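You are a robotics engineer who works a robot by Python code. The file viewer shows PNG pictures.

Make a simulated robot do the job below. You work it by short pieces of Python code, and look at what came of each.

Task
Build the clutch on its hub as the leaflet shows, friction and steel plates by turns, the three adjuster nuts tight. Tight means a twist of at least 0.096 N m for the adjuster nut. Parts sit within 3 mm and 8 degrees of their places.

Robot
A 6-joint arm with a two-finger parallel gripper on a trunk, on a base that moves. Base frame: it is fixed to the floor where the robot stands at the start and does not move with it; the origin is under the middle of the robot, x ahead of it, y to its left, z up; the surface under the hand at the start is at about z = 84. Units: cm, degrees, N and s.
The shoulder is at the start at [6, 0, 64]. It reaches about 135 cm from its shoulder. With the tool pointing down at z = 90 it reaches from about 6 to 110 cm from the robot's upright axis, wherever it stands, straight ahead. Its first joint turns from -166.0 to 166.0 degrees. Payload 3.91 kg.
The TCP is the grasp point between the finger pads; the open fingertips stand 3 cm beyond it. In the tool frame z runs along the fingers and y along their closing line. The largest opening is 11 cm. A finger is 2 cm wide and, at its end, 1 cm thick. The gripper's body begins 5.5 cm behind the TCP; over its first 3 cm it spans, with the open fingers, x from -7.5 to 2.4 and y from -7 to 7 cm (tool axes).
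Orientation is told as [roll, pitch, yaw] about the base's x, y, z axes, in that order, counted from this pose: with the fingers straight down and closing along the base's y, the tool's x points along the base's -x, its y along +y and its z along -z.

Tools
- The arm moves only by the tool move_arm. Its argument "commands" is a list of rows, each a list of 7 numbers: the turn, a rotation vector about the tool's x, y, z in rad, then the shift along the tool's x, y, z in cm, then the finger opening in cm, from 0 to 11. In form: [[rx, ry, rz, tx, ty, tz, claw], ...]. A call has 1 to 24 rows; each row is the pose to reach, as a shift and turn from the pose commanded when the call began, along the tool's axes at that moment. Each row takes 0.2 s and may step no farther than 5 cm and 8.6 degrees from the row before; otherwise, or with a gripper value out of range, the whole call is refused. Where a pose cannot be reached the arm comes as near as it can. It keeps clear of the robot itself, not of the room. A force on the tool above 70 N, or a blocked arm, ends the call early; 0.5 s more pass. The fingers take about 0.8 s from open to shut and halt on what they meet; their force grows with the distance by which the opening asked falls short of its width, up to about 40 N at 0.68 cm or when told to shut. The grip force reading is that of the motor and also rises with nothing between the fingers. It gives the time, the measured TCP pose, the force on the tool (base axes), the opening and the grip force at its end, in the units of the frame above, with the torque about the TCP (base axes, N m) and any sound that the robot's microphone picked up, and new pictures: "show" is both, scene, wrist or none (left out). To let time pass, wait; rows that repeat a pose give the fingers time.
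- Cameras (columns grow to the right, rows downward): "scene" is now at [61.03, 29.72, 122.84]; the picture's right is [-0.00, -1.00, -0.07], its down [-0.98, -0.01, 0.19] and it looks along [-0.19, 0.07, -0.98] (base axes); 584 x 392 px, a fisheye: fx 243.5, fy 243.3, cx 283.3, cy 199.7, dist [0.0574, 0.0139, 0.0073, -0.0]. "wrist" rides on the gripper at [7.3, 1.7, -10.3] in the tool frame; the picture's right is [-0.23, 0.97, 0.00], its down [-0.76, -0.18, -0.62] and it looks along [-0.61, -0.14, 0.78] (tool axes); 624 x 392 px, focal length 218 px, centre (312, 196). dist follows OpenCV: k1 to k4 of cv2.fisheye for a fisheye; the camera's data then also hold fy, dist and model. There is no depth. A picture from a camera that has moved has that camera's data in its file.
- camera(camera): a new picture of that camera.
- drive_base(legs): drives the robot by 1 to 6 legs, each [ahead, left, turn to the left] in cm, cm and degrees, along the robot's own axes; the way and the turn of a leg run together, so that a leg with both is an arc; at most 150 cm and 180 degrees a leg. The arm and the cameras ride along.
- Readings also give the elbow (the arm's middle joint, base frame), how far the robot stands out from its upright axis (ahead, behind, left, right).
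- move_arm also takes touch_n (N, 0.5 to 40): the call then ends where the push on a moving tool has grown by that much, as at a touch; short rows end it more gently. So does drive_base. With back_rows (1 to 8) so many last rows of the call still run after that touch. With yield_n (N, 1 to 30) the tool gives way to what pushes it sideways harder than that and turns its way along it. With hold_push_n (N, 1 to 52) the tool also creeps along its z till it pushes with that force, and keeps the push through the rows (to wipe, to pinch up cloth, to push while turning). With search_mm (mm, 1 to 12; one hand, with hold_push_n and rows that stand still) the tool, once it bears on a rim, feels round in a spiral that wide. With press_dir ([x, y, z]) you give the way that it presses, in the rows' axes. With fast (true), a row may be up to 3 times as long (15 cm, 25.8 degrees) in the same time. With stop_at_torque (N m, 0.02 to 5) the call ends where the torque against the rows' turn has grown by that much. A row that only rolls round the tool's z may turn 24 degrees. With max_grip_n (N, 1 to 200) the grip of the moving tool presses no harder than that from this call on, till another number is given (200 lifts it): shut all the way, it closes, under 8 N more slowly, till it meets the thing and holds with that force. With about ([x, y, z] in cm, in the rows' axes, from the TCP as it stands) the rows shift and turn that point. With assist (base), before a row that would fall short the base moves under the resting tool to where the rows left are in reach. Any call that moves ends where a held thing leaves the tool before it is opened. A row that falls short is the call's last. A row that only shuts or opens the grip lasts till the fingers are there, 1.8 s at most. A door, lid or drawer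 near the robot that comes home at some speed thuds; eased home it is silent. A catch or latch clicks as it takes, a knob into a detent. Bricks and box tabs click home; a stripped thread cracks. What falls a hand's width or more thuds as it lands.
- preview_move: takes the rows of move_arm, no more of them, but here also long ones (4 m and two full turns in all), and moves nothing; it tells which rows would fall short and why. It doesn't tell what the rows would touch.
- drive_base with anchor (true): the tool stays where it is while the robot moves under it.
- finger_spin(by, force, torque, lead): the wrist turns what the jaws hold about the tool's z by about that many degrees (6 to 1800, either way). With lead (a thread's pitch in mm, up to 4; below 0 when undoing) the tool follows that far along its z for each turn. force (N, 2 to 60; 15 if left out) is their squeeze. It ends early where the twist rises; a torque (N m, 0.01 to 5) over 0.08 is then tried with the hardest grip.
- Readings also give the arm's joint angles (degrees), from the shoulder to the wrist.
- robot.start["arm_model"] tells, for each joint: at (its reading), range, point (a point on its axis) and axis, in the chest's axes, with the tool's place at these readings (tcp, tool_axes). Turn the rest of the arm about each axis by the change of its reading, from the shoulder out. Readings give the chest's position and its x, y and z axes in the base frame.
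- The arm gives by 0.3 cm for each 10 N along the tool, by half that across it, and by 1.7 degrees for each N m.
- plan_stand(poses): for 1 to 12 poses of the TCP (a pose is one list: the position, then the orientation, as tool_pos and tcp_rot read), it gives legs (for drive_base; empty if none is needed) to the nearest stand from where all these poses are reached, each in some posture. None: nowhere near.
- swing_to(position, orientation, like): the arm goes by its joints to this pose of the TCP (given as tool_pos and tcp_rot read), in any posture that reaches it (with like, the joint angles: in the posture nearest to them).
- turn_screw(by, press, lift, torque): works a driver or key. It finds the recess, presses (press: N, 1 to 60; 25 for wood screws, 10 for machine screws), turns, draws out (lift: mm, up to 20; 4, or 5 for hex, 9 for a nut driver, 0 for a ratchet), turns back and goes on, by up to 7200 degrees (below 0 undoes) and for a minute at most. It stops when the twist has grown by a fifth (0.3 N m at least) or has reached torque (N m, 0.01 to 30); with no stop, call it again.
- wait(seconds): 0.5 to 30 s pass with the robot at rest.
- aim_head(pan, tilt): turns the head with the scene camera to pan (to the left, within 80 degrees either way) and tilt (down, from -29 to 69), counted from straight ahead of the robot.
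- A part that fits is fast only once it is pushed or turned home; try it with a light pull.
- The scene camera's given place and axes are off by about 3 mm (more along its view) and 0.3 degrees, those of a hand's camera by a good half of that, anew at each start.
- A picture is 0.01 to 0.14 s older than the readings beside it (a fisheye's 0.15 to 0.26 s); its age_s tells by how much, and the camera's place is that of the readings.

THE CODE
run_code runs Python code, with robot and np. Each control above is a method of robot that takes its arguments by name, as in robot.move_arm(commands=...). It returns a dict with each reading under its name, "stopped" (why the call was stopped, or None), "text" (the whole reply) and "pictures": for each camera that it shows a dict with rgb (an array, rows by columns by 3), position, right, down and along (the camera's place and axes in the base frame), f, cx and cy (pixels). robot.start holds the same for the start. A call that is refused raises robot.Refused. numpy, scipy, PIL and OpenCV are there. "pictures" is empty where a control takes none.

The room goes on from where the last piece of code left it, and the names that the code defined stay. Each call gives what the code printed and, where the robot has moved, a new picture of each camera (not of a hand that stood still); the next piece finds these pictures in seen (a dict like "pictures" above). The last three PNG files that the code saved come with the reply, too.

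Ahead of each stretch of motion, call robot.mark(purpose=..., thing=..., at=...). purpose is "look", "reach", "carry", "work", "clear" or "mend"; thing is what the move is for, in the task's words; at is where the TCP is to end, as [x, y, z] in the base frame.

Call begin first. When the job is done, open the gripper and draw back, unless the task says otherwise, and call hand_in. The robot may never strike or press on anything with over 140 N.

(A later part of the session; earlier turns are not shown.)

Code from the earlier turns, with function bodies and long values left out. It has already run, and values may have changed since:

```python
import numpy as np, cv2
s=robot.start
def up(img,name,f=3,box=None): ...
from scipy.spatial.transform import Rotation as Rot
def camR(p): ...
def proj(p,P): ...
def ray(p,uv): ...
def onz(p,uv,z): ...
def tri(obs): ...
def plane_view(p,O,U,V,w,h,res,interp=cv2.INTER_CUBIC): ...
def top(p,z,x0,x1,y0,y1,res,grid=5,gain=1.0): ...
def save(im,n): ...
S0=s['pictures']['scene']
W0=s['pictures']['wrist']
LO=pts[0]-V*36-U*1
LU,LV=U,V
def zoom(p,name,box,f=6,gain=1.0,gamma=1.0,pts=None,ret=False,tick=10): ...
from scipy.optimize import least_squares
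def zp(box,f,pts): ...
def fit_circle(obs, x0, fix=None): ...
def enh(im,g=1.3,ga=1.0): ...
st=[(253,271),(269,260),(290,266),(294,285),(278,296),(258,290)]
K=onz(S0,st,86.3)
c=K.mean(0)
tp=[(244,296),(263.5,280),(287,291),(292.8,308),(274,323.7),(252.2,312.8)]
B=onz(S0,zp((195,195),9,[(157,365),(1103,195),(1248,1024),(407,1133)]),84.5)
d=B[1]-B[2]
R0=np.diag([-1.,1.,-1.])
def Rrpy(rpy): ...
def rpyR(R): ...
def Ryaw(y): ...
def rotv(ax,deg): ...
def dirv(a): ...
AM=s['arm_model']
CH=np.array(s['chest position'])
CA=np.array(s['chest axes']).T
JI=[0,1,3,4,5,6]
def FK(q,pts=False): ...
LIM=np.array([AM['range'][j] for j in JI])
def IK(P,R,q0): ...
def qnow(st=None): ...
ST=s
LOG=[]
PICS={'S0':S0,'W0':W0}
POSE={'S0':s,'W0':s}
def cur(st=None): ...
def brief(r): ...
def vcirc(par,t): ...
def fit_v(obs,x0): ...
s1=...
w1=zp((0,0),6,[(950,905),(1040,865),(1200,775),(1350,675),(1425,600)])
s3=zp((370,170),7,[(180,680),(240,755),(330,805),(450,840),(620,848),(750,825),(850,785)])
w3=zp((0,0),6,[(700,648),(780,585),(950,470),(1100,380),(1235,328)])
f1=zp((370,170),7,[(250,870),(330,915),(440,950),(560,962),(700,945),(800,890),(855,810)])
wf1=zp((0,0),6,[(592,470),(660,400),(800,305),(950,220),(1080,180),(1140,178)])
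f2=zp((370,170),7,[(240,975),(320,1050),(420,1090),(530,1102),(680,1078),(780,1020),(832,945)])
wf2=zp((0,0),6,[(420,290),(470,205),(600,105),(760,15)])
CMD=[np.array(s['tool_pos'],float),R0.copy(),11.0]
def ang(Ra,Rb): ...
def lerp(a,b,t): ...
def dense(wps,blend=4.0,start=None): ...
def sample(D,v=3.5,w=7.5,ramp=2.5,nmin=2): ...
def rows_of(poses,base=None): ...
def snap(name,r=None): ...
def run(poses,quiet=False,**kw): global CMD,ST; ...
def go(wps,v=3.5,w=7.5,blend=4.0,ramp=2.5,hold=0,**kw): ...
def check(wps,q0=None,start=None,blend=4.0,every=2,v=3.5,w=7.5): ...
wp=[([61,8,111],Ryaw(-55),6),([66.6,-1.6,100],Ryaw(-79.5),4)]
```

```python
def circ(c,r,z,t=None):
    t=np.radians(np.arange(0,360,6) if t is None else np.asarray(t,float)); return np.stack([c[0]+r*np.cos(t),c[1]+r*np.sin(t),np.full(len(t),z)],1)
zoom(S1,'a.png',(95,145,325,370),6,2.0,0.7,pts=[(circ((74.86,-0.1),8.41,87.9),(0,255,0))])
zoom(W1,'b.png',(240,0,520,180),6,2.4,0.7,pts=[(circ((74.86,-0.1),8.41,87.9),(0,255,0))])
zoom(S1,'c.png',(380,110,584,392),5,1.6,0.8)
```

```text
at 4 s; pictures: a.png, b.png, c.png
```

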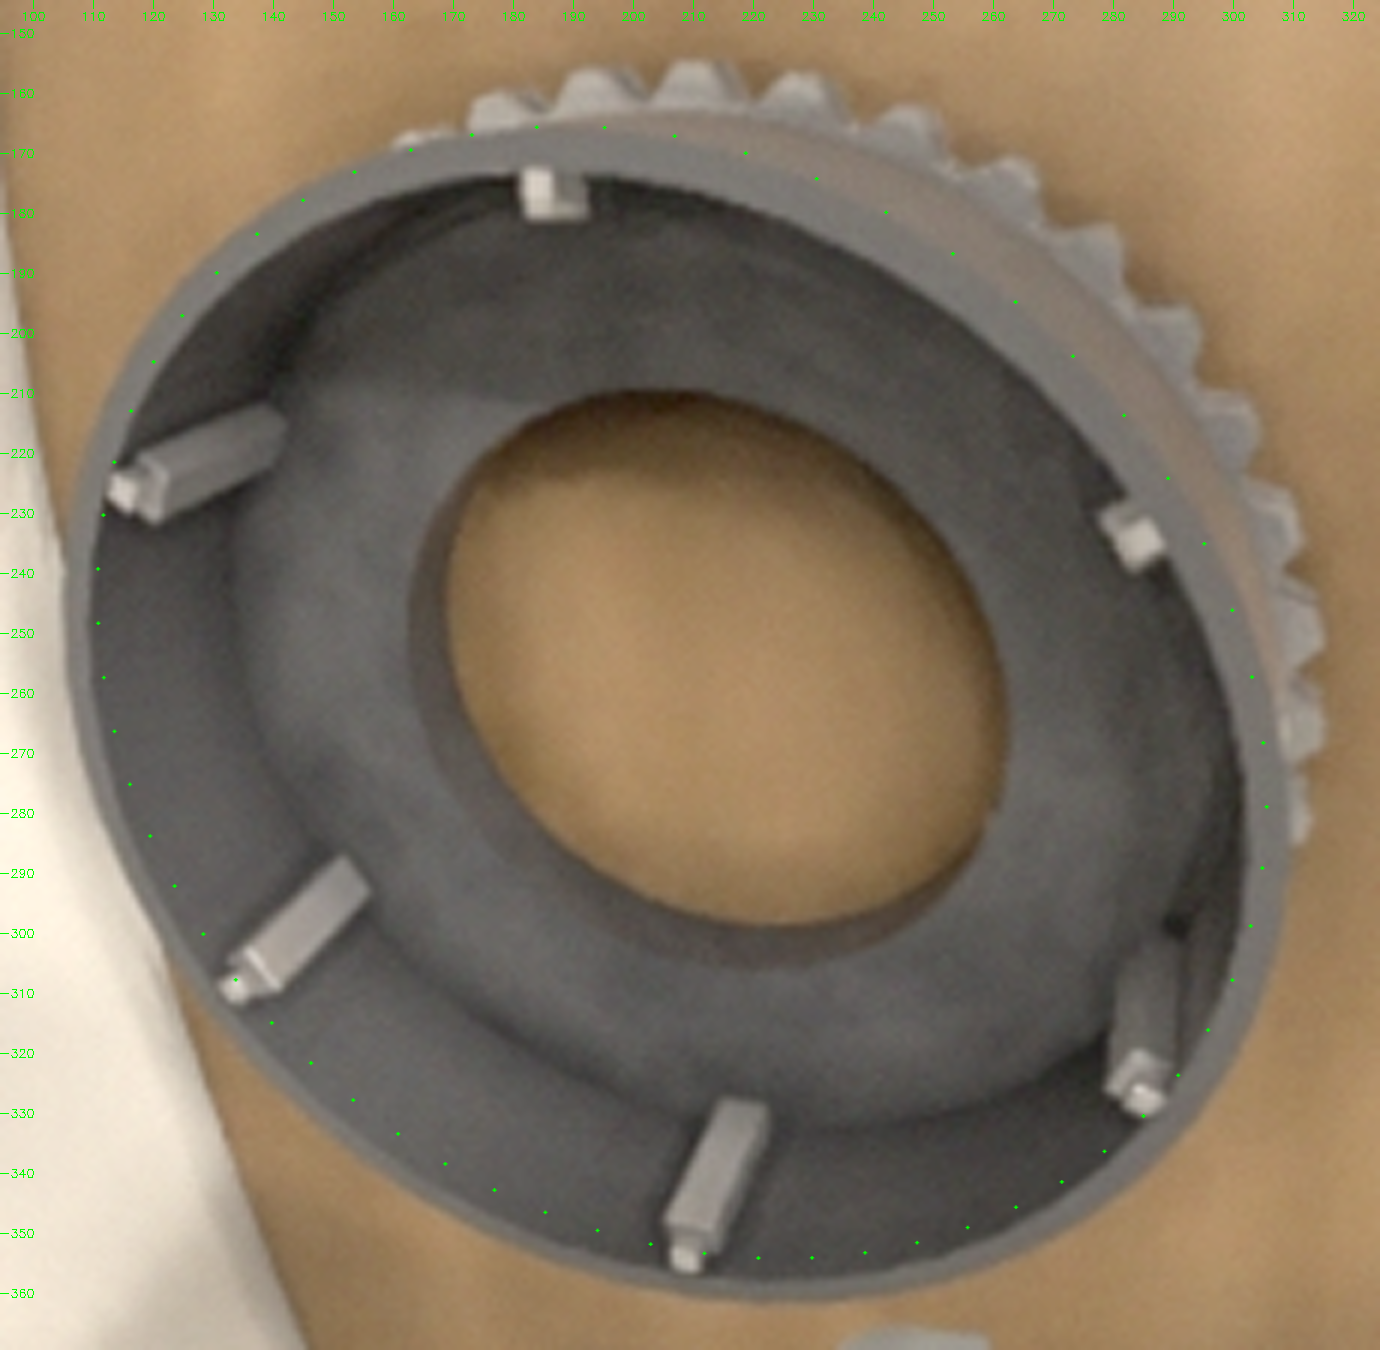

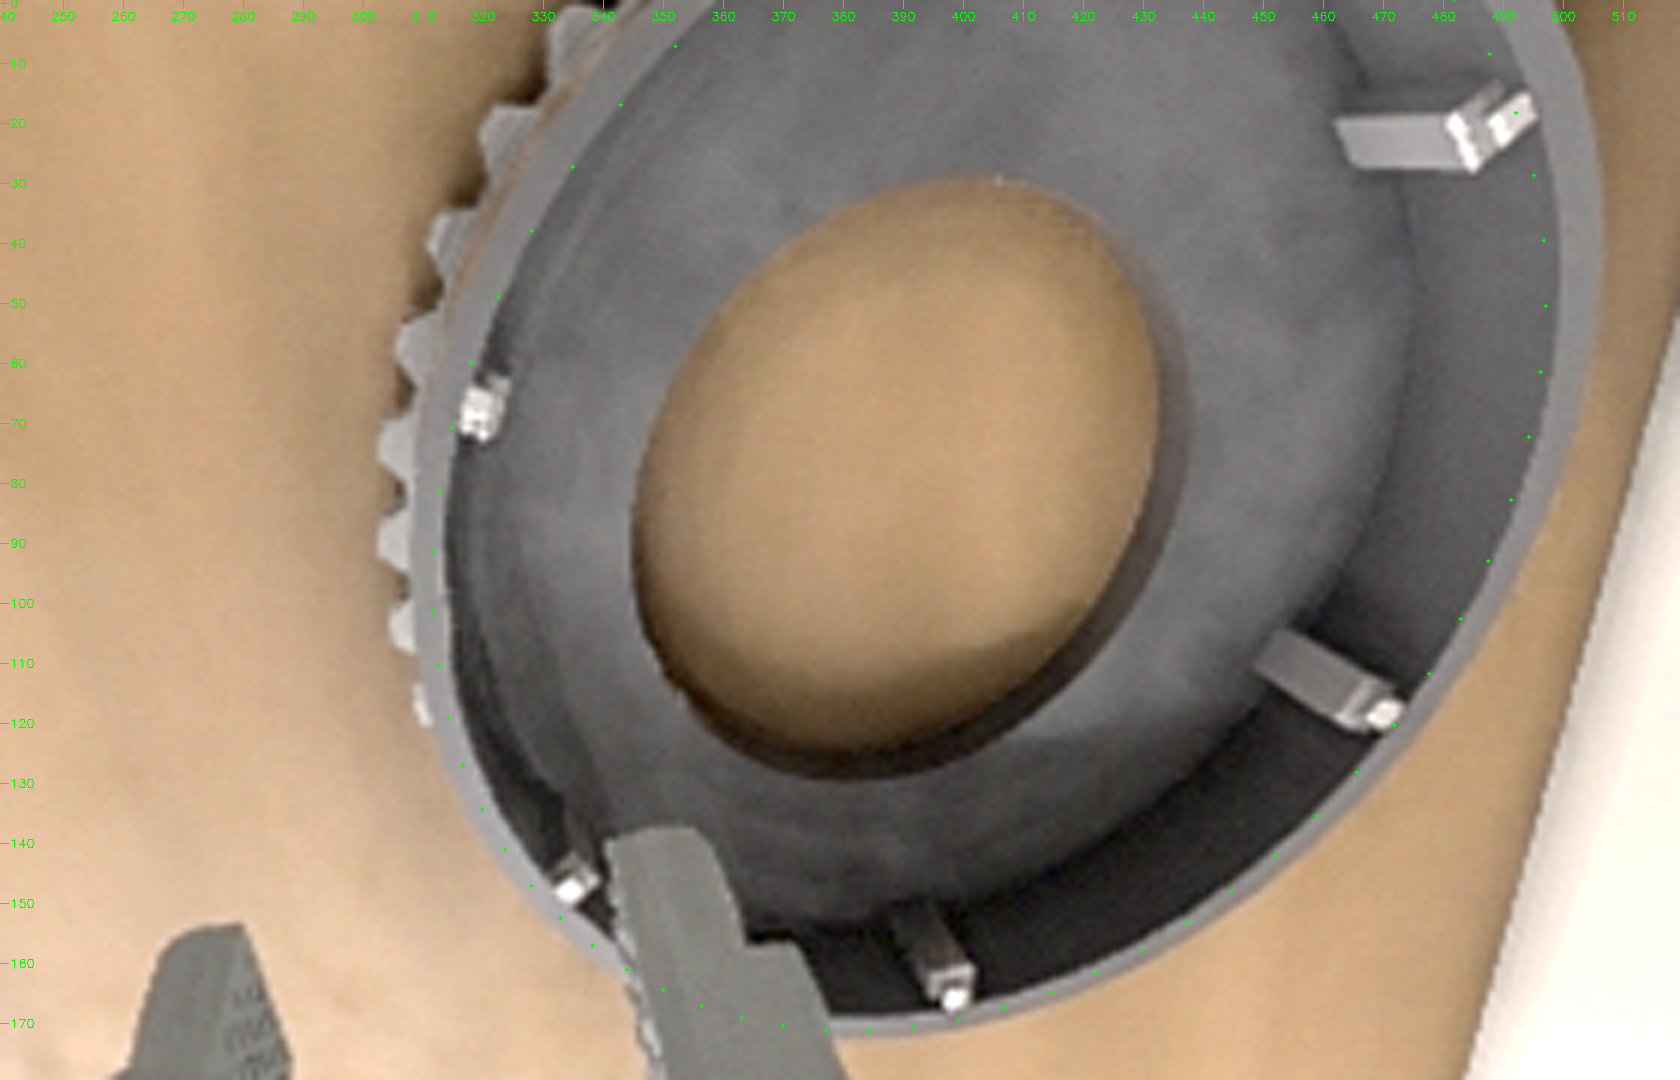

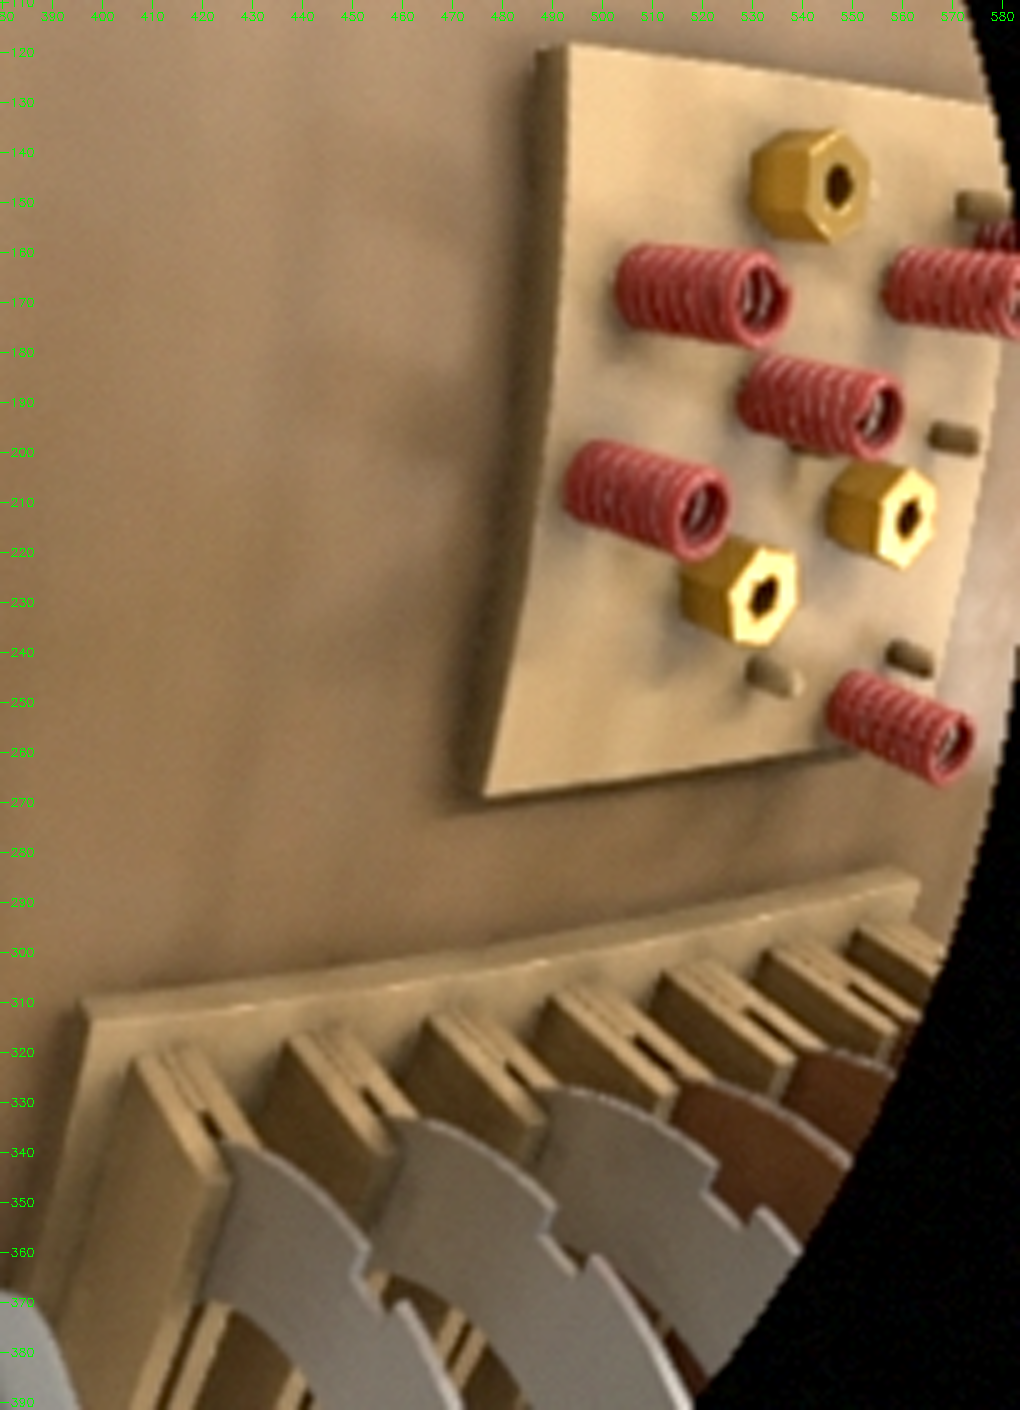

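```python
from scipy.ndimage import map_coordinates, gaussian_filter, gaussian_filter1d
CAL={'S':np.zeros(6),'W':np.zeros(6)}
def kind(p): return 'S' if p.get('model')=='fisheye' else 'W'
def cp(p,cal=None):
    c=(cal or CAL)[kind(p)]; R=camR(p); u,_,vt=np.linalg.svd(R); R=u@vt
    q=dict(p); q['position']=np.array(p['position'])+c[:3]@R
    R2=Rot.from_rotvec(np.radians(c[3:])).as_matrix().T@R
    q['right'],q['down'],q['along']=R2; 
    if kind(p)=='W': q['cx']=p['cx']-0.5; q['cy']=p['cy']-0.5
    return q
def edges(p,P,T,k=3.0,thr=2.0,pol=0,raw=False):
    # P points, T tangents (3D); returns found uv and mask; pol>0: brighter to the normal side
    q=p if raw else cp(p); uv=proj(q,P); t=proj(q,P+0.01*T)-uv; t/=np.linalg.norm(t,axis=1,keepdims=True)+1e-12; n=np.stack([t[:,1],-t[:,0]],1)
    ss=np.arange(-k-1.5,k+1.51,0.25); img=p['rgb'].astype(float); H,Wd=img.shape[:2]
    prof=0
    for o in (-1,0,1):
        xy=uv[:,None]+ss[None,:,None]*n[:,None]+o*0.8*t[:,None]
        prof=prof+np.stack([map_coordinates(img[...,c],[xy[...,1],xy[...,0]],order=3 if False else 1,mode='nearest') for c in range(3)],-1)/3
    g=gaussian_filter1d(prof,2.2,axis=1,order=1)*4
    m=np.linalg.norm(g,axis=2)/np.sqrt(3)
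    if pol: m=m*(np.sign(g.sum(2))==np.sign(pol))
    m[:,:6]=0; m[:,-6:]=0
    i=m.argmax(1); ar=np.arange(len(i)); i=np.clip(i,1,len(ss)-2); a,b,c=m[ar,i-1],m[ar,i],m[ar,i+1]
    off=ss[i]+0.25*0.5*(a-c)/np.minimum(a-2*b+c,-1e-9)
    ok=(b>thr)&(a>0)&(c>0)&(uv[:,0]>2)&(uv[:,0]<Wd-3)&(uv[:,1]>2)&(uv[:,1]<H-3)
    return uv+off[:,None]*n,ok
def cedges(p,c,r,z,t,**kw):
    t=np.asarray(t,float); P=circ(c,r,z,t); T=np.stack([-np.sin(np.radians(t)),np.cos(np.radians(t)),0*t],1)
    uv,ok=edges(p,P,T,**kw); return uv[ok]
def cres(q,uv,c,r,z):
    P=onz(q,uv,z); d=P[:,:2]-np.array(c[:2]); a=np.arctan2(d[:,1],d[:,0])
    Q=np.stack([c[0]+r*np.cos(a),c[1]+r*np.sin(a),0*a+z],1); T=np.stack([-np.sin(a),np.cos(a),0*a],1)
    u=proj(q,Q); t=proj(q,Q+0.01*T)-u; t/=np.linalg.norm(t,axis=1,keepdims=True)
    return (uv-u)[:,0]*t[:,1]-(uv-u)[:,1]*t[:,0]
def mark_uv(im,box,f,uv,col=(255,0,0)):
    for u in np.reshape(uv,(-1,2)): cv2.circle(im,(int(round(((u[0]-box[0]+0.5)*f-0.5)*16)),int(round(((u[1]-box[1]+0.5)*f-0.5)*16))),24,col,-1,cv2.LINE_AA,4)
    return im
inS=zp((95,145),6,[(600,175),(750,200),(900,275),(1030,385),(1190,600),(1243,780),(1235,950),(1060,1195),(900,1265),(780,1277),(550,1235),(380,1140),(150,850),(92,620),(160,375),(300,240)])
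inW=zp((240,0),6,[(700,15),(580,160),(470,380),(445,540),(470,740),(520,850),(850,1012),(1050,980),(1230,880),(1420,690),(1520,490),(1558,270)])
b,_=fit_circle([(cp(S1),inS),(cp(W1),inW)],[75,0,88,8.2]); print(b,_)
hS=zp((95,145),6,[(660,388),(800,418),(920,505),(1000,660),(1000,790),(930,915),(780,968),(600,915),(470,790),(408,610),(450,490),(550,408)])
hW=zp((240,0),6,[(980,178),(850,205),(720,310),(650,440),(632,560),(680,700),(760,762),(860,778),(1000,735),(1130,600),(1190,420),(1160,280),(1080,198)])
h,_=fit_circle([(cp(S1),hS),(cp(W1),hW)],[75,0,84.5,4.8]); print(h,_)
kS=zp((95,145),6,[(538,188),(1140,540),(1142,1098),(686,1258),(234,988),(122,490)])
kW=zp((240,0),6,[(955,997),(570,890),(478,420),None or (0,0),(1520,110),(1385,713)])
for i in (0,1,2,4,5):
    X,r=tri([(cp(S1),kS[i]),(cp(W1),kW[i])]); print(X.round(2),r,np.degrees(np.arctan2(X[1]-b[1],X[0]-b[0])).round(1),np.hypot(X[1]-b[1],X[0]-b[0]).round(2))
```

```text
[74.874  0.19  88.216  8.215] 0.058
[74.9    0.187 84.613  4.835] 0.075
[76.35 -7.68 88.23] [array([-0.2 , -0.03]), array([-0.12, -0.03])] -79.4 8.0
[68.8  -5.06 88.26] [array([-0.25, -0.02]), array([-0.16,  0.02])] -139.2 8.03
[67.29  2.61 88.38] [array([0.01, 0.  ]), array([ 0.01, -0.  ])] 162.3 7.96
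[81.03  5.52 88.11] [array([-0.39, -0.02]), array([-0.53, -0.04])] 40.9 8.15
[82.5  -2.45 88.16] [array([-0.14, -0.02]), array([-0.13, -0.04])] -19.1 8.07
at 4 s; pictures: none, as the robot has not moved
```

```python
def off():
    P,R=cur(); return CMD[0]-P
def tgt(P,R=None):
    # command that should bring the measured pose to P,R (keeps the present offset)
    Pm,Rm=cur(); return np.array(P,float)+CMD[0]-Pm,(None if R is None else R@Rm.T@CMD[1])
def grip(g,n=1,**kw): return run([(CMD[0],CMD[1],g)]*n,**kw)
Pg=np.array([74.88,0.19,88.3])+8.42*dirv(-169)
P,R=tgt(Pg,Ryaw(-79))
robot.mark(purpose='reach',thing='clutch basket',at=Pg.round(1).tolist())
go([(P,R,2.6)],v=2.5)
snap('2')
grip(0)
snap('3')
```

```text
t 6.8 pos [66.66, -1.26, 88.34] rot [-0.1, 0.1, -79.2] F [-1.0, 0.0, 1.8] T [-0.01, 0.0, 0.01] w 2.51 gf 0.0 q [1.3, 2.5, 0.0, 107.0, 0.1, 70.4, 77.9]  
  >> joints allow a turn about the tool's z of: [90.0, -250.0]
t 7.5 pos [66.63, -1.28, 88.35] rot [0.0, 0.1, -79.8] F [0.7, 0.6, 2.5] T [0.05, -0.03, -0.42] w 0.54 gf 39.9 q [1.3, 2.4, 0.0, 107.1, 0.1, 70.3, 78.5]  
  >> mean force: [-1.67, 0.48, 3.45]
  >> joints allow a turn about the tool's z of: [90.0, -250.0]
at 7 s; pictures: scene, wrist
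```

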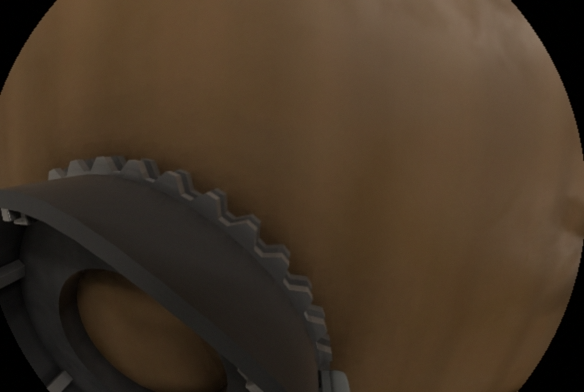

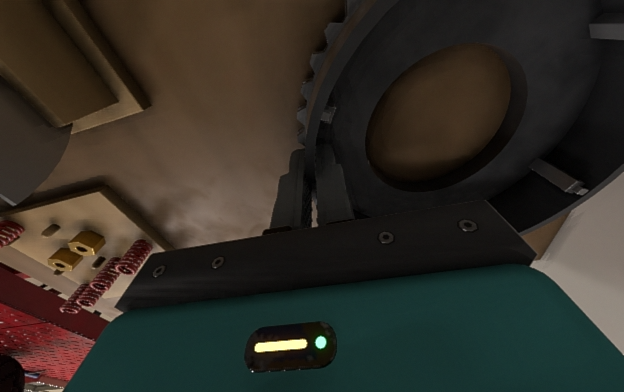

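```python
robot.mark(purpose='carry',thing='clutch basket',at=[31.8,32.3,89.4])
go([(CMD[0]+[0,0,5],None),(CMD[0]+[-2,0,12],None)],v=2.5,hold=1)
snap('4')
zoom(W4,'a.png',(250,0,624,260),4,2.6,0.7)
zoom(W3,'b.png',(250,0,624,260),4,2.6,0.7)
```

```text
t 9.5 pos [64.89, -1.53, 100.12] rot [0.1, 0.1, -79.0] F [0.5, -0.4, -0.1] T [-0.03, 0.01, 0.02] w 0.0 gf 29.0 q [1.5, -0.9, 0.0, 98.4, 0.1, 82.3, 77.5] STOP stopped in row 9: the held thing left the tool; the commanded pose is now the measured one
  >> joints allow a turn about the tool's z of: [90.0, -250.0]
  >> stopped in row 9: the held thing left the tool; the commanded pose is now the measured one
at 9 s; pictures: scene, wrist, a.png, b.png
```

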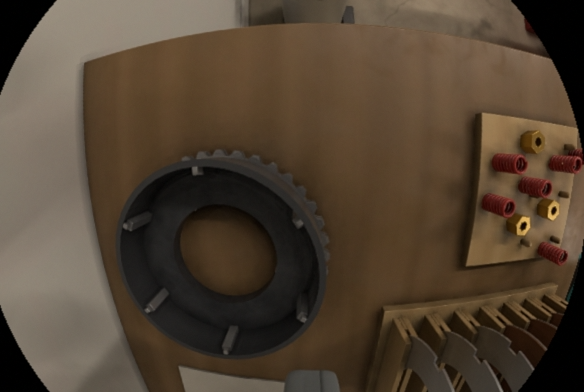

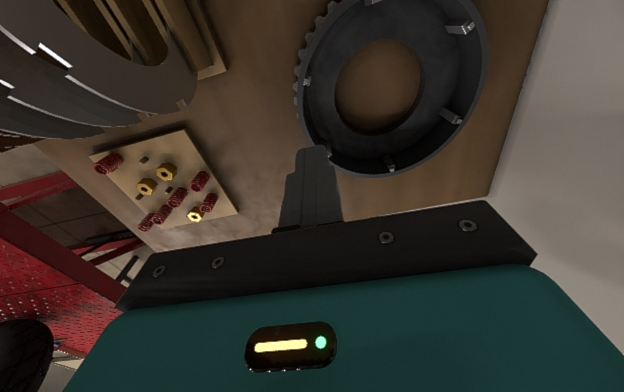

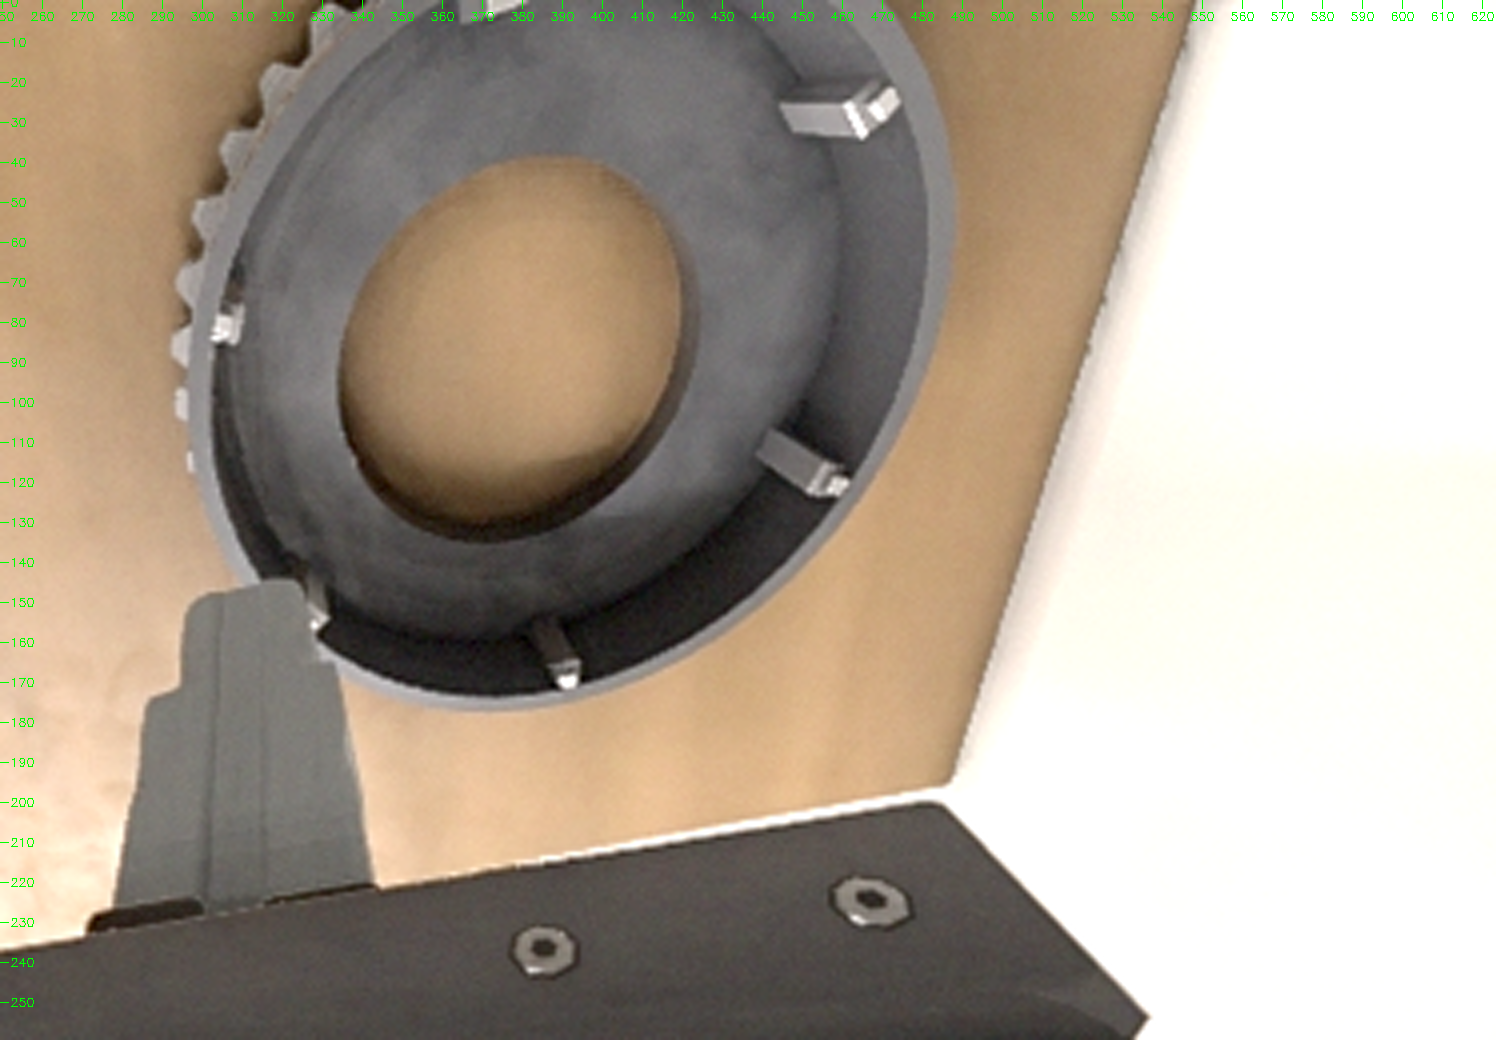

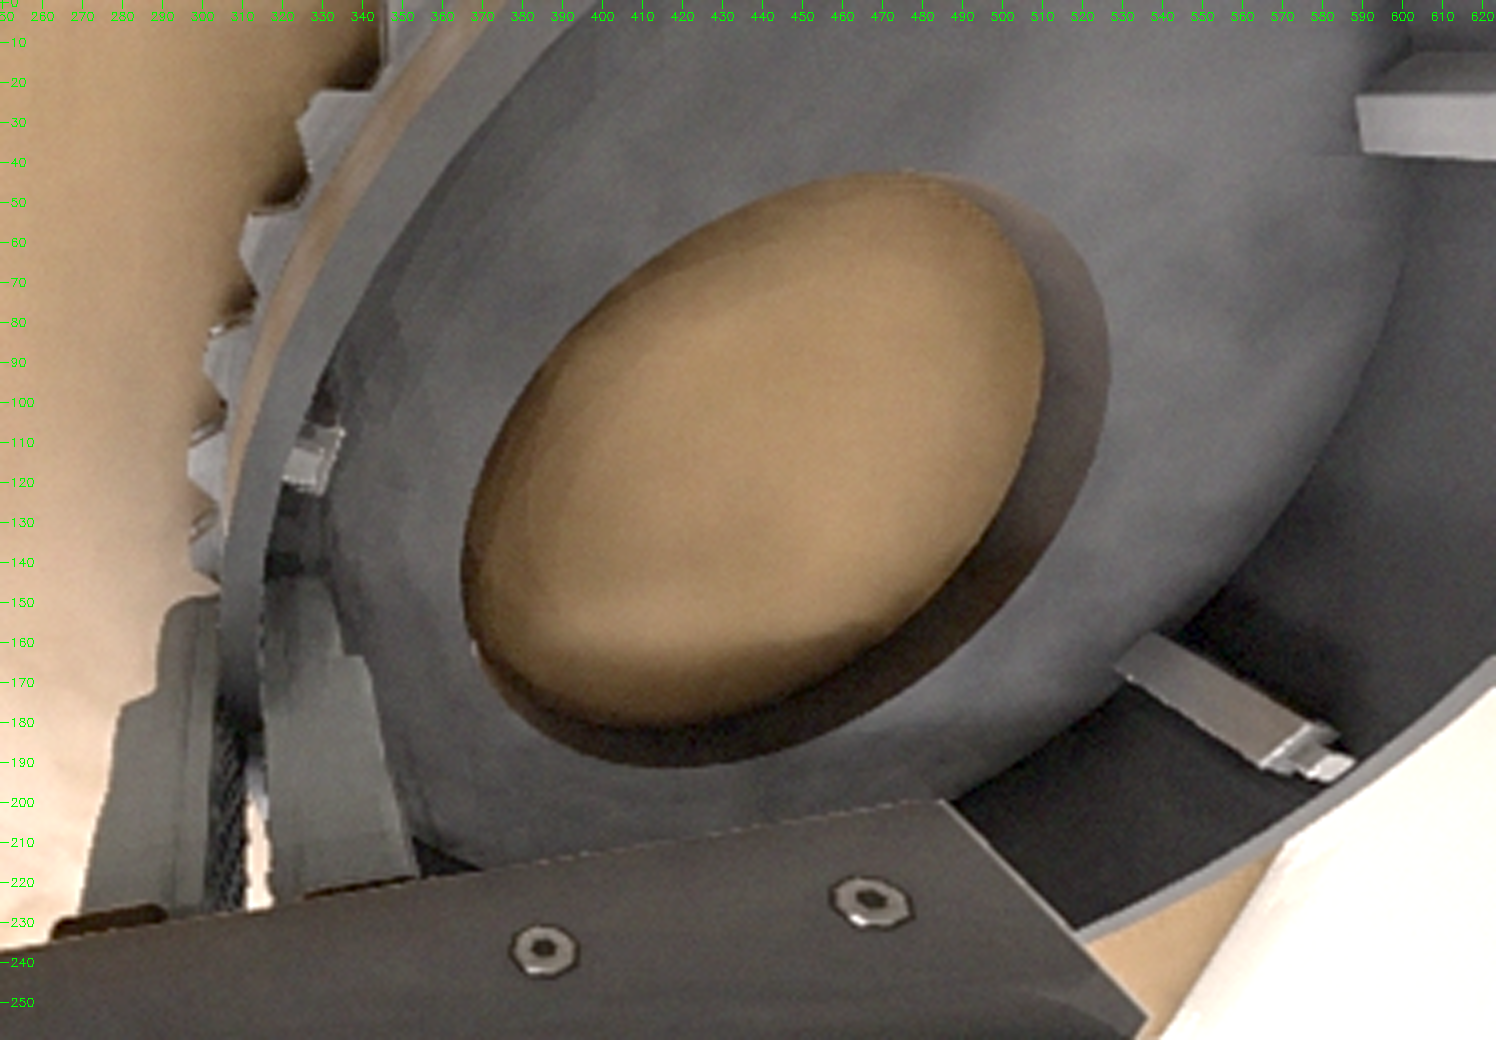

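```python
print(LOG[-1]['text']); print(LOG[-2]['text'])
def fit_basket(pics,c0,zr=88.2,zf=84.6,ri=8.2,rh=4.83,ks=(6,2.5),free=True):
    x=np.array([c0[0],c0[1],zr,ri,zf,rh])
    for k in ks:
        E=[(cp(p),cedges(p,x,x[3],x[2],np.arange(0,360,3),k=k,pol=1),cedges(p,x,x[5],x[4],np.arange(0,360,4),k=k)) for p in pics]
        f=lambda x:np.concatenate([np.r_[cres(q,a,x,x[3],x[2]),cres(q,b,x,x[5],x[4])] for q,a,b in E])
        r=least_squares(f,x,loss='cauchy',f_scale=0.4); x=r.x
    return x.round(3),np.median(abs(r.fun)).round(2),E
P=onz(cp(S4),[(228,250)],84.6); print(P)
x,e,E=fit_basket([S1,W1],(74.88,0.19),ks=(2.5,2)); print('before',x,e)
x4,e,E=fit_basket([S4,W4],(72.3,0.2),ks=(6,4,2.5,2)); print('now',x4,e)
box=(100,140,340,370); save(mark_uv(zoom(S4,'',box,5,2,0.7,ret=True),box,5,np.r_[E[0][1],E[0][2]]),'a.png')
def toolpts(st,pts):
    P,R=cur(st); return P+np.array(pts,float)@R.T
fp=lambda w:[(x,sg*(w/2+y),z) for x in (1,) for sg in (1,-1) for y in (0,1) for z in (3,2,1,0,-1,-2)]
zoom(cp(W3),'b.png',(260,100,370,240),9,3,0.7,pts=[(toolpts(POSE['W3'],fp(0.54)),(0,255,0))])
zoom(cp(W2),'c.png',(240,100,400,240),8,3,0.7,pts=[(toolpts(POSE['W2'],fp(2.51)),(0,255,0))])
```

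```text
time_s: 9.5
tool_pos: [64.89, -1.53, 100.12]
tcp_rot: [0.1, 0.1, -79.0]
wrist_force: [0.5, -0.4, -0.1]
wrist_torque: [-0.03, 0.01, 0.02]
grip_width: 0.0
finger_force: 29.0
joint angles: [1.5, -0.9, 0.0, 98.4, 0.1, 82.3, 77.5]
elbow: [9.82, -0.3, 123.36]
joints allow a turn about the tool's z of: [90.0, -250.0]
robot x, y, heading: [0.11, 0.38, -0.3]
stands out: [70.9, 30.5, 30.5, 30.5]
chest position: [6.1, 0.08, 64.02]
chest axes: [[1.0, 0.0, -0.003], [0.0, 1.0, 0.0001], [0.003, -0.0001, 1.0]]
head pan, tilt: [4.1, 11.1]
stopped in row 9: the held thing left the tool; the commanded pose is now the measured one
time_s: 7.5
tool_pos: [66.63, -1.28, 88.35]
tcp_rot: [0.0, 0.1, -79.8]
wrist_force: [0.7, 0.6, 2.5]
mean force: [-1.67, 0.48, 3.45]
wrist_torque: [0.05, -0.03, -0.42]
grip_width: 0.54
finger_force: 39.9
joint angles: [1.3, 2.4, 0.0, 107.1, 0.1, 70.3, 78.5]
elbow: [13.02, -0.33, 122.99]
joints allow a turn about the tool's z of: [90.0, -250.0]
robot x, y, heading: [0.11, 0.38, -0.3]
stands out: [72.5, 30.5, 30.5, 30.5]
chest position: [6.09, 0.08, 64.02]
chest axes: [[1.0, 0.0, -0.0028], [0.0, 1.0, 0.0], [0.0028, 0.0, 1.0]]
head pan, tilt: [4.1, 11.1]
[[71.90761381 -1.00570774 84.6       ]]
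before [74.883  0.189 88.175  8.239 84.801  4.837] 0.18
now [72.273 -0.328 88.543  7.782 84.913  4.803] 0.2
at 9 s; pictures: a.png, b.png, c.png
```

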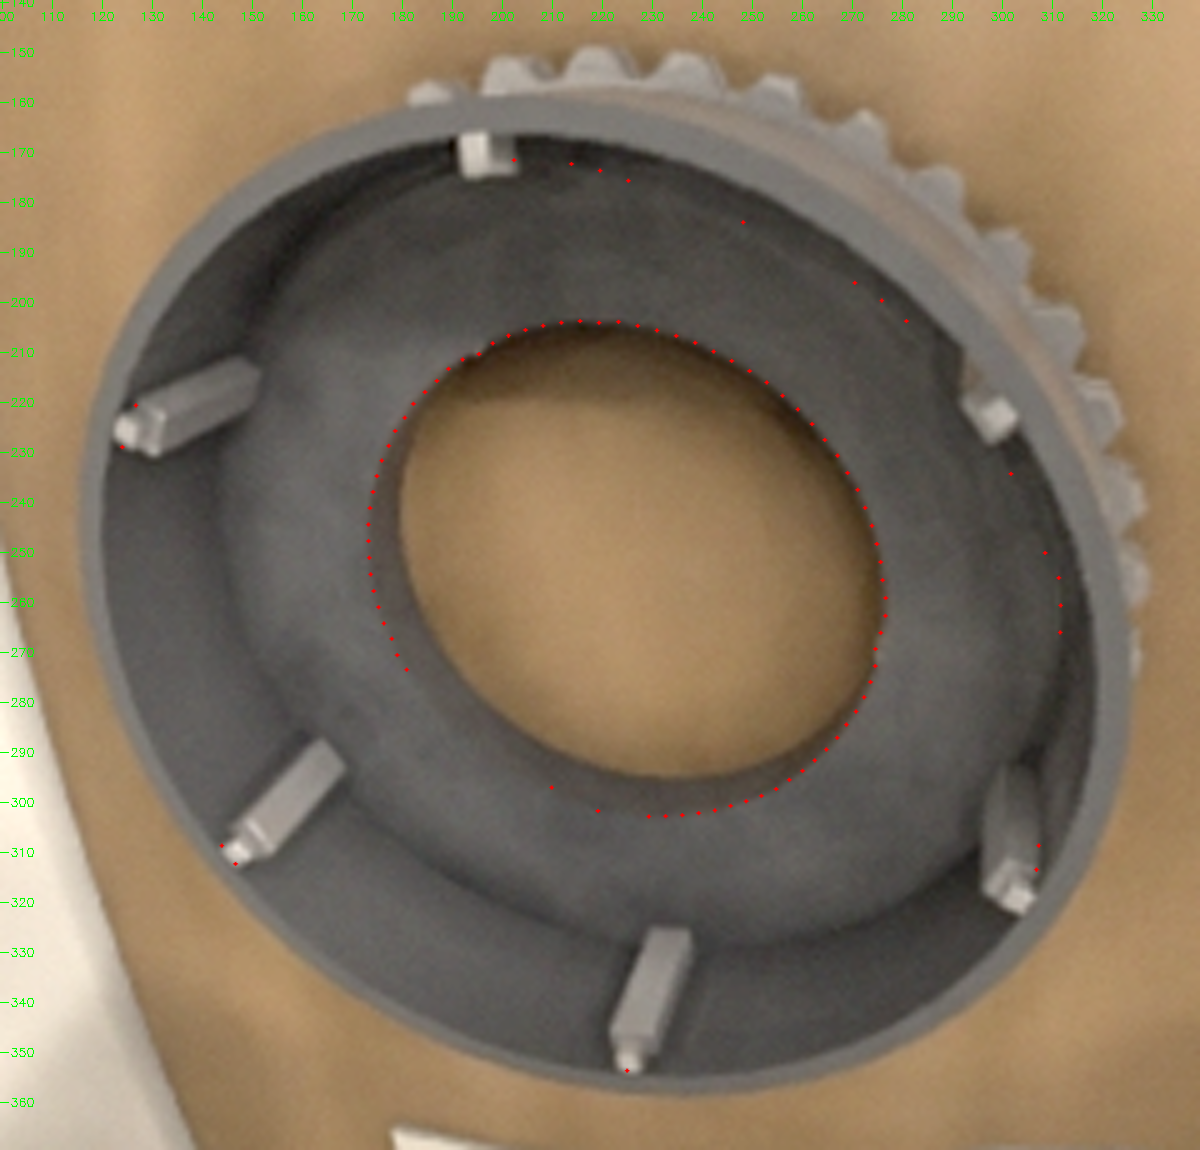

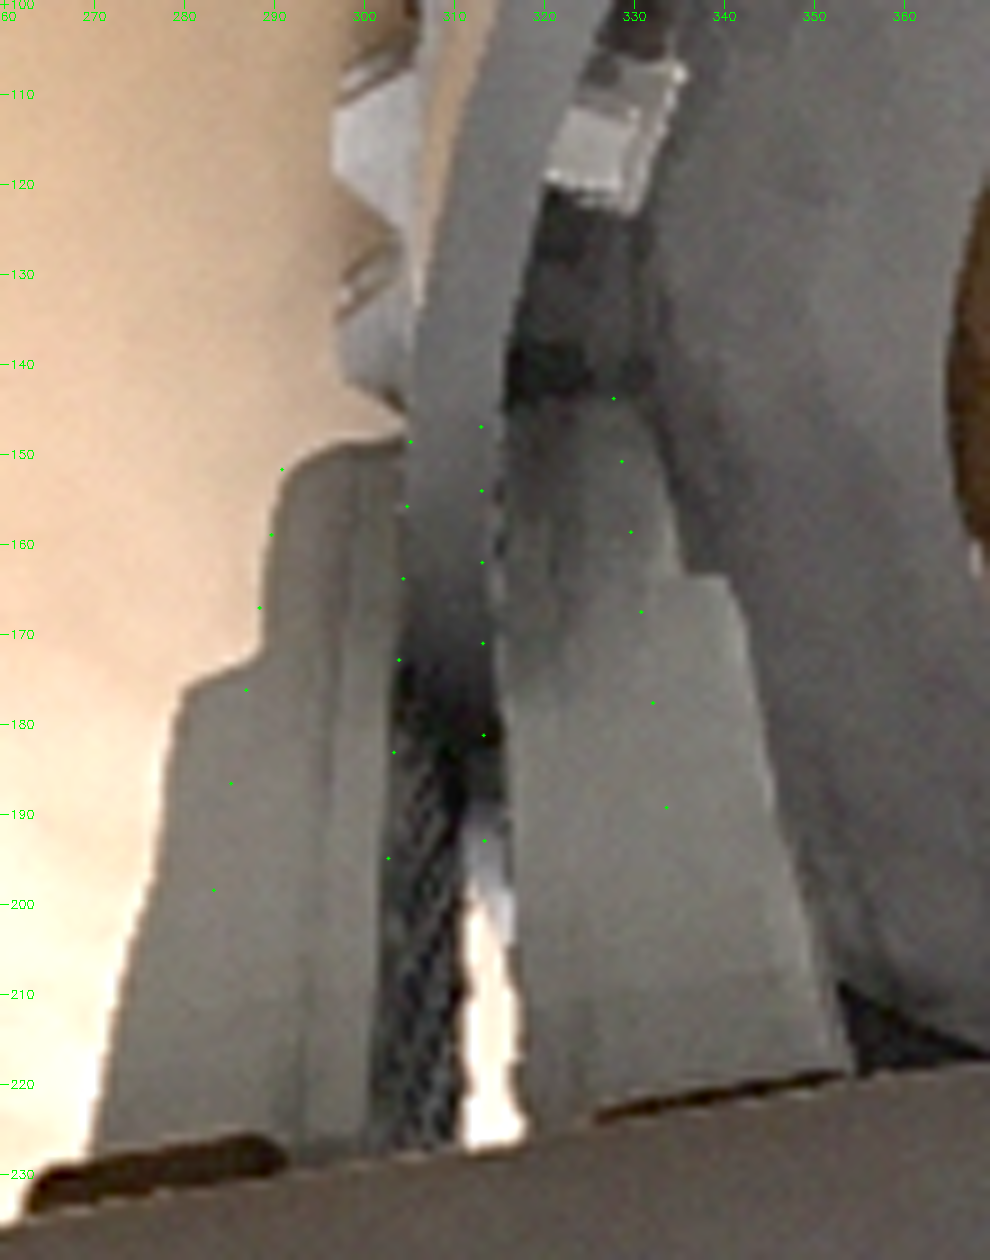

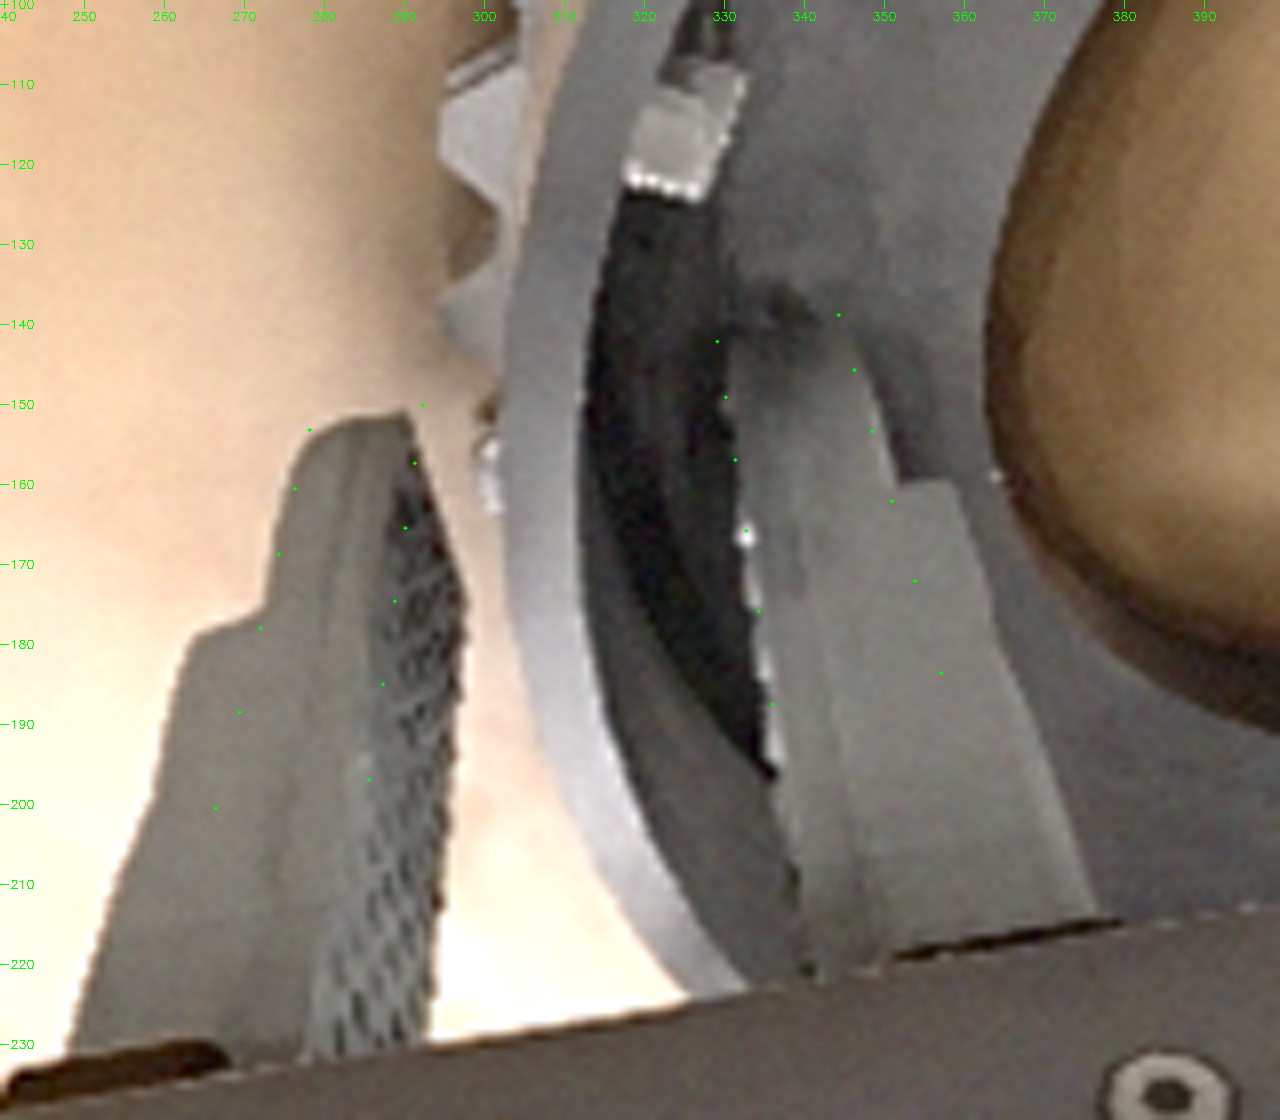

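```python
def fit_basket(pics,c0,zr=88.18,zf=84.7,ri=8.23,rh=4.83,ks=(6,2.5)):
    x=np.array([c0[0],c0[1],zr,ri,zf,rh])
    for k in ks:
        E=[(cp(p),cedges(p,x,x[3],x[2],np.arange(0,360,3),k=k,pol=-1),cedges(p,x,x[5],x[4],np.arange(0,360,4),k=k)) for p in pics]
        f=lambda x:np.concatenate([np.r_[cres(q,a,x,x[3],x[2]),cres(q,b,x,x[5],x[4])] for q,a,b in E])
        r=least_squares(f,x,loss='cauchy',f_scale=0.4); x=r.x
    return x.round(3),np.median(abs(r.fun)).round(2),E
print(fit_basket([S1,W1],(74.88,0.19),ks=(3,2))[:2]); print(fit_basket([S1,W1,W2,S2],(74.88,0.19),ks=(3,2))[:2])
x4,e,E=fit_basket([S4,W4],(72.27,-0.3),ks=(3,2)); print(x4,e)
kS=zp((100,140),5,[(473,152),(993,415),(1020,898),(628,1060),(236,850),(127,430)])
K=onz(cp(S4),kS,88.2); print(np.degrees(np.arctan2(K[:,1]-x4[1],K[:,0]-x4[0])).round(1))
c=(74.88,0.19)
zoom(cp(S2),'a.png',(0,140,360,392),4,2.4,0.7,pts=[(circ(c,8.72,z,np.arange(0,360,3)),col) for z,col in ((88.18,(0,255,0)),(85.0,(255,0,0)),(84.5,(0,255,255)))]+[(circ(c,4.83,z,np.arange(0,360,4)),col) for z,col in ((84.7,(0,255,0)),(83.65,(255,0,0)))])
```

```text
(array([74.879,  0.194, 88.317,  8.216, 84.805,  4.836]), np.float64(0.18))
(array([74.875,  0.19 , 88.323,  8.213, 84.83 ,  4.831]), np.float64(0.21))
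[72.281 -0.319 88.361  8.17  84.897  4.806] 0.25
[ -75.6 -135.7  164.7  104.3   44.1  -15.7]
at 9 s; pictures: a.png
```

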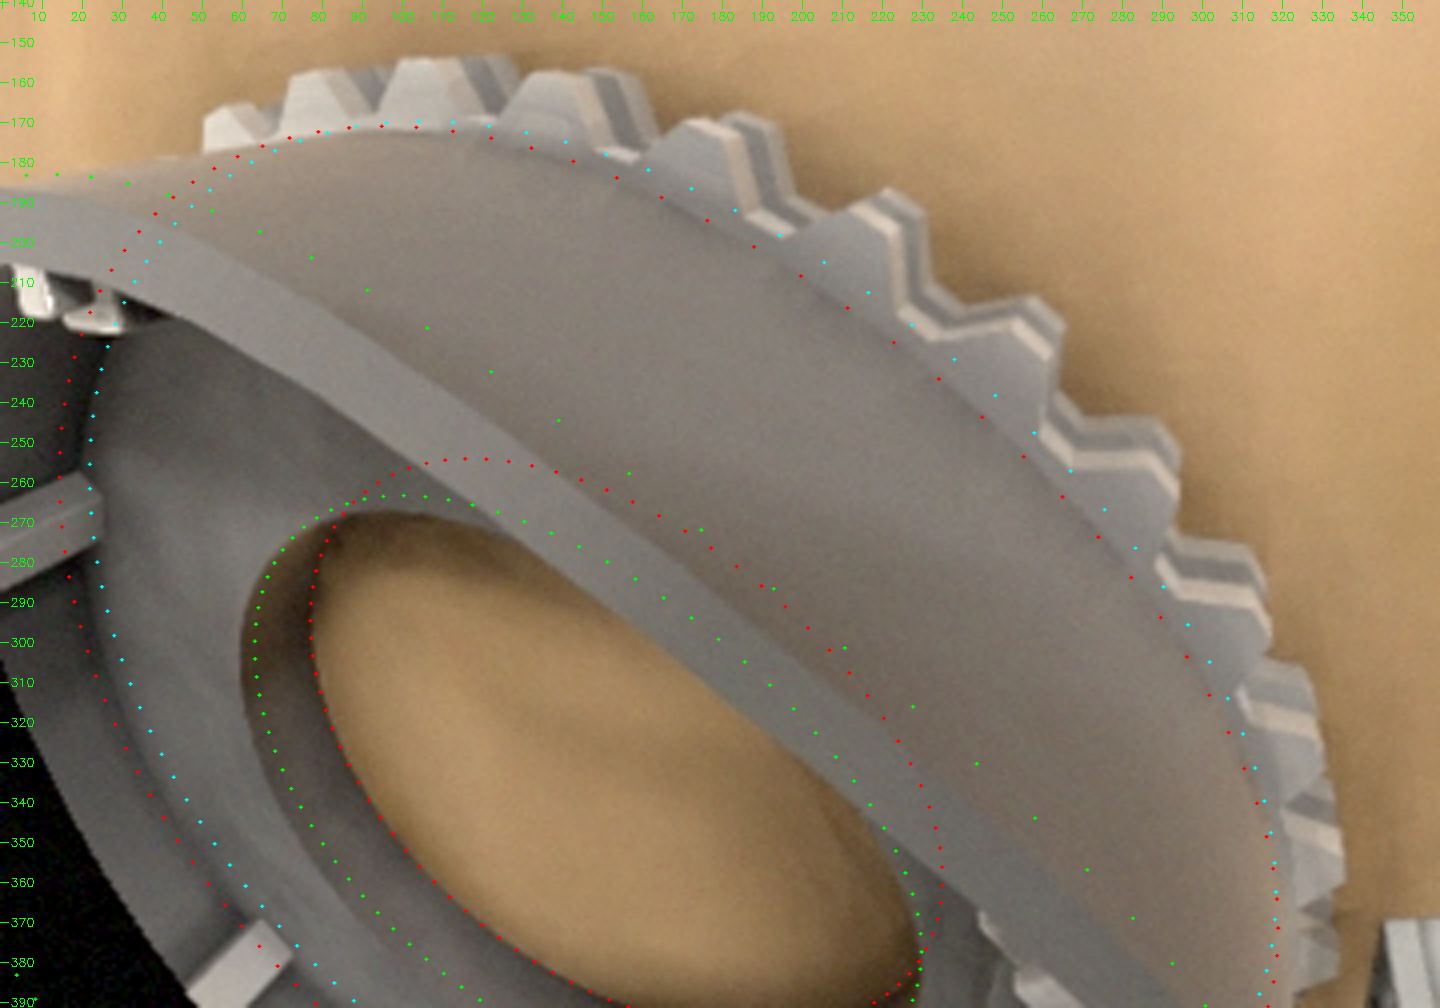

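```python
Pg=np.array([72.28,-0.32,87.9])+8.47*dirv(-165.7)
robot.mark(purpose='mend',thing='clutch basket',at=Pg.round(1).tolist())
CMD[2]=0.0
go([(Pg+[0,0,6],Ryaw(-75.7),2.4),(Pg,None,2.4)],v=2.5,hold=2)
grip(0,3)
snap('5')
go([(CMD[0]+[0,0,1.2],None)],v=0.4,ramp=1,hold=3)
snap('6')
```

```text
t 11.5 pos [64.02, -2.17, 88.47] rot [0.1, -0.1, -75.6] F [-1.1, -1.1, 12.2] T [0.06, -0.11, 0.03] w 2.39 gf 0.0 q [2.2, 0.1, 0.0, 109.7, -0.1, 69.9, 73.5]  
  >> mean force: [0.91, -1.75, 9.36]
  >> joints allow a turn about the tool's z of: [90.0, -240.0]
t 12.5 pos [64.06, -2.13, 88.47] rot [0.0, -0.2, -76.3] F [-1.6, 2.2, 10.4] T [0.08, -0.5, -0.25] w 0.57 gf 39.9 q [2.2, 0.2, 0.0, 109.6, -0.1, 70.0, 74.1]  
  >> mean force: [-0.02, -0.39, 11.88]
  >> joints allow a turn about the tool's z of: [90.0, -240.0]
t 14.2 pos [64.02, -2.26, 88.58] rot [-0.7, 0.0, -75.9] F [2.5, -0.3, -11.8] T [-0.05, 0.32, 0.0] w 0.57 gf 40.1 q [2.2, 0.2, 0.0, 109.3, -0.3, 70.9, 73.7]  
  >> mean force: [1.17, 0.15, -11.36]
  >> joints allow a turn about the tool's z of: [90.0, -240.0]
at 14 s; pictures: scene, wrist
```

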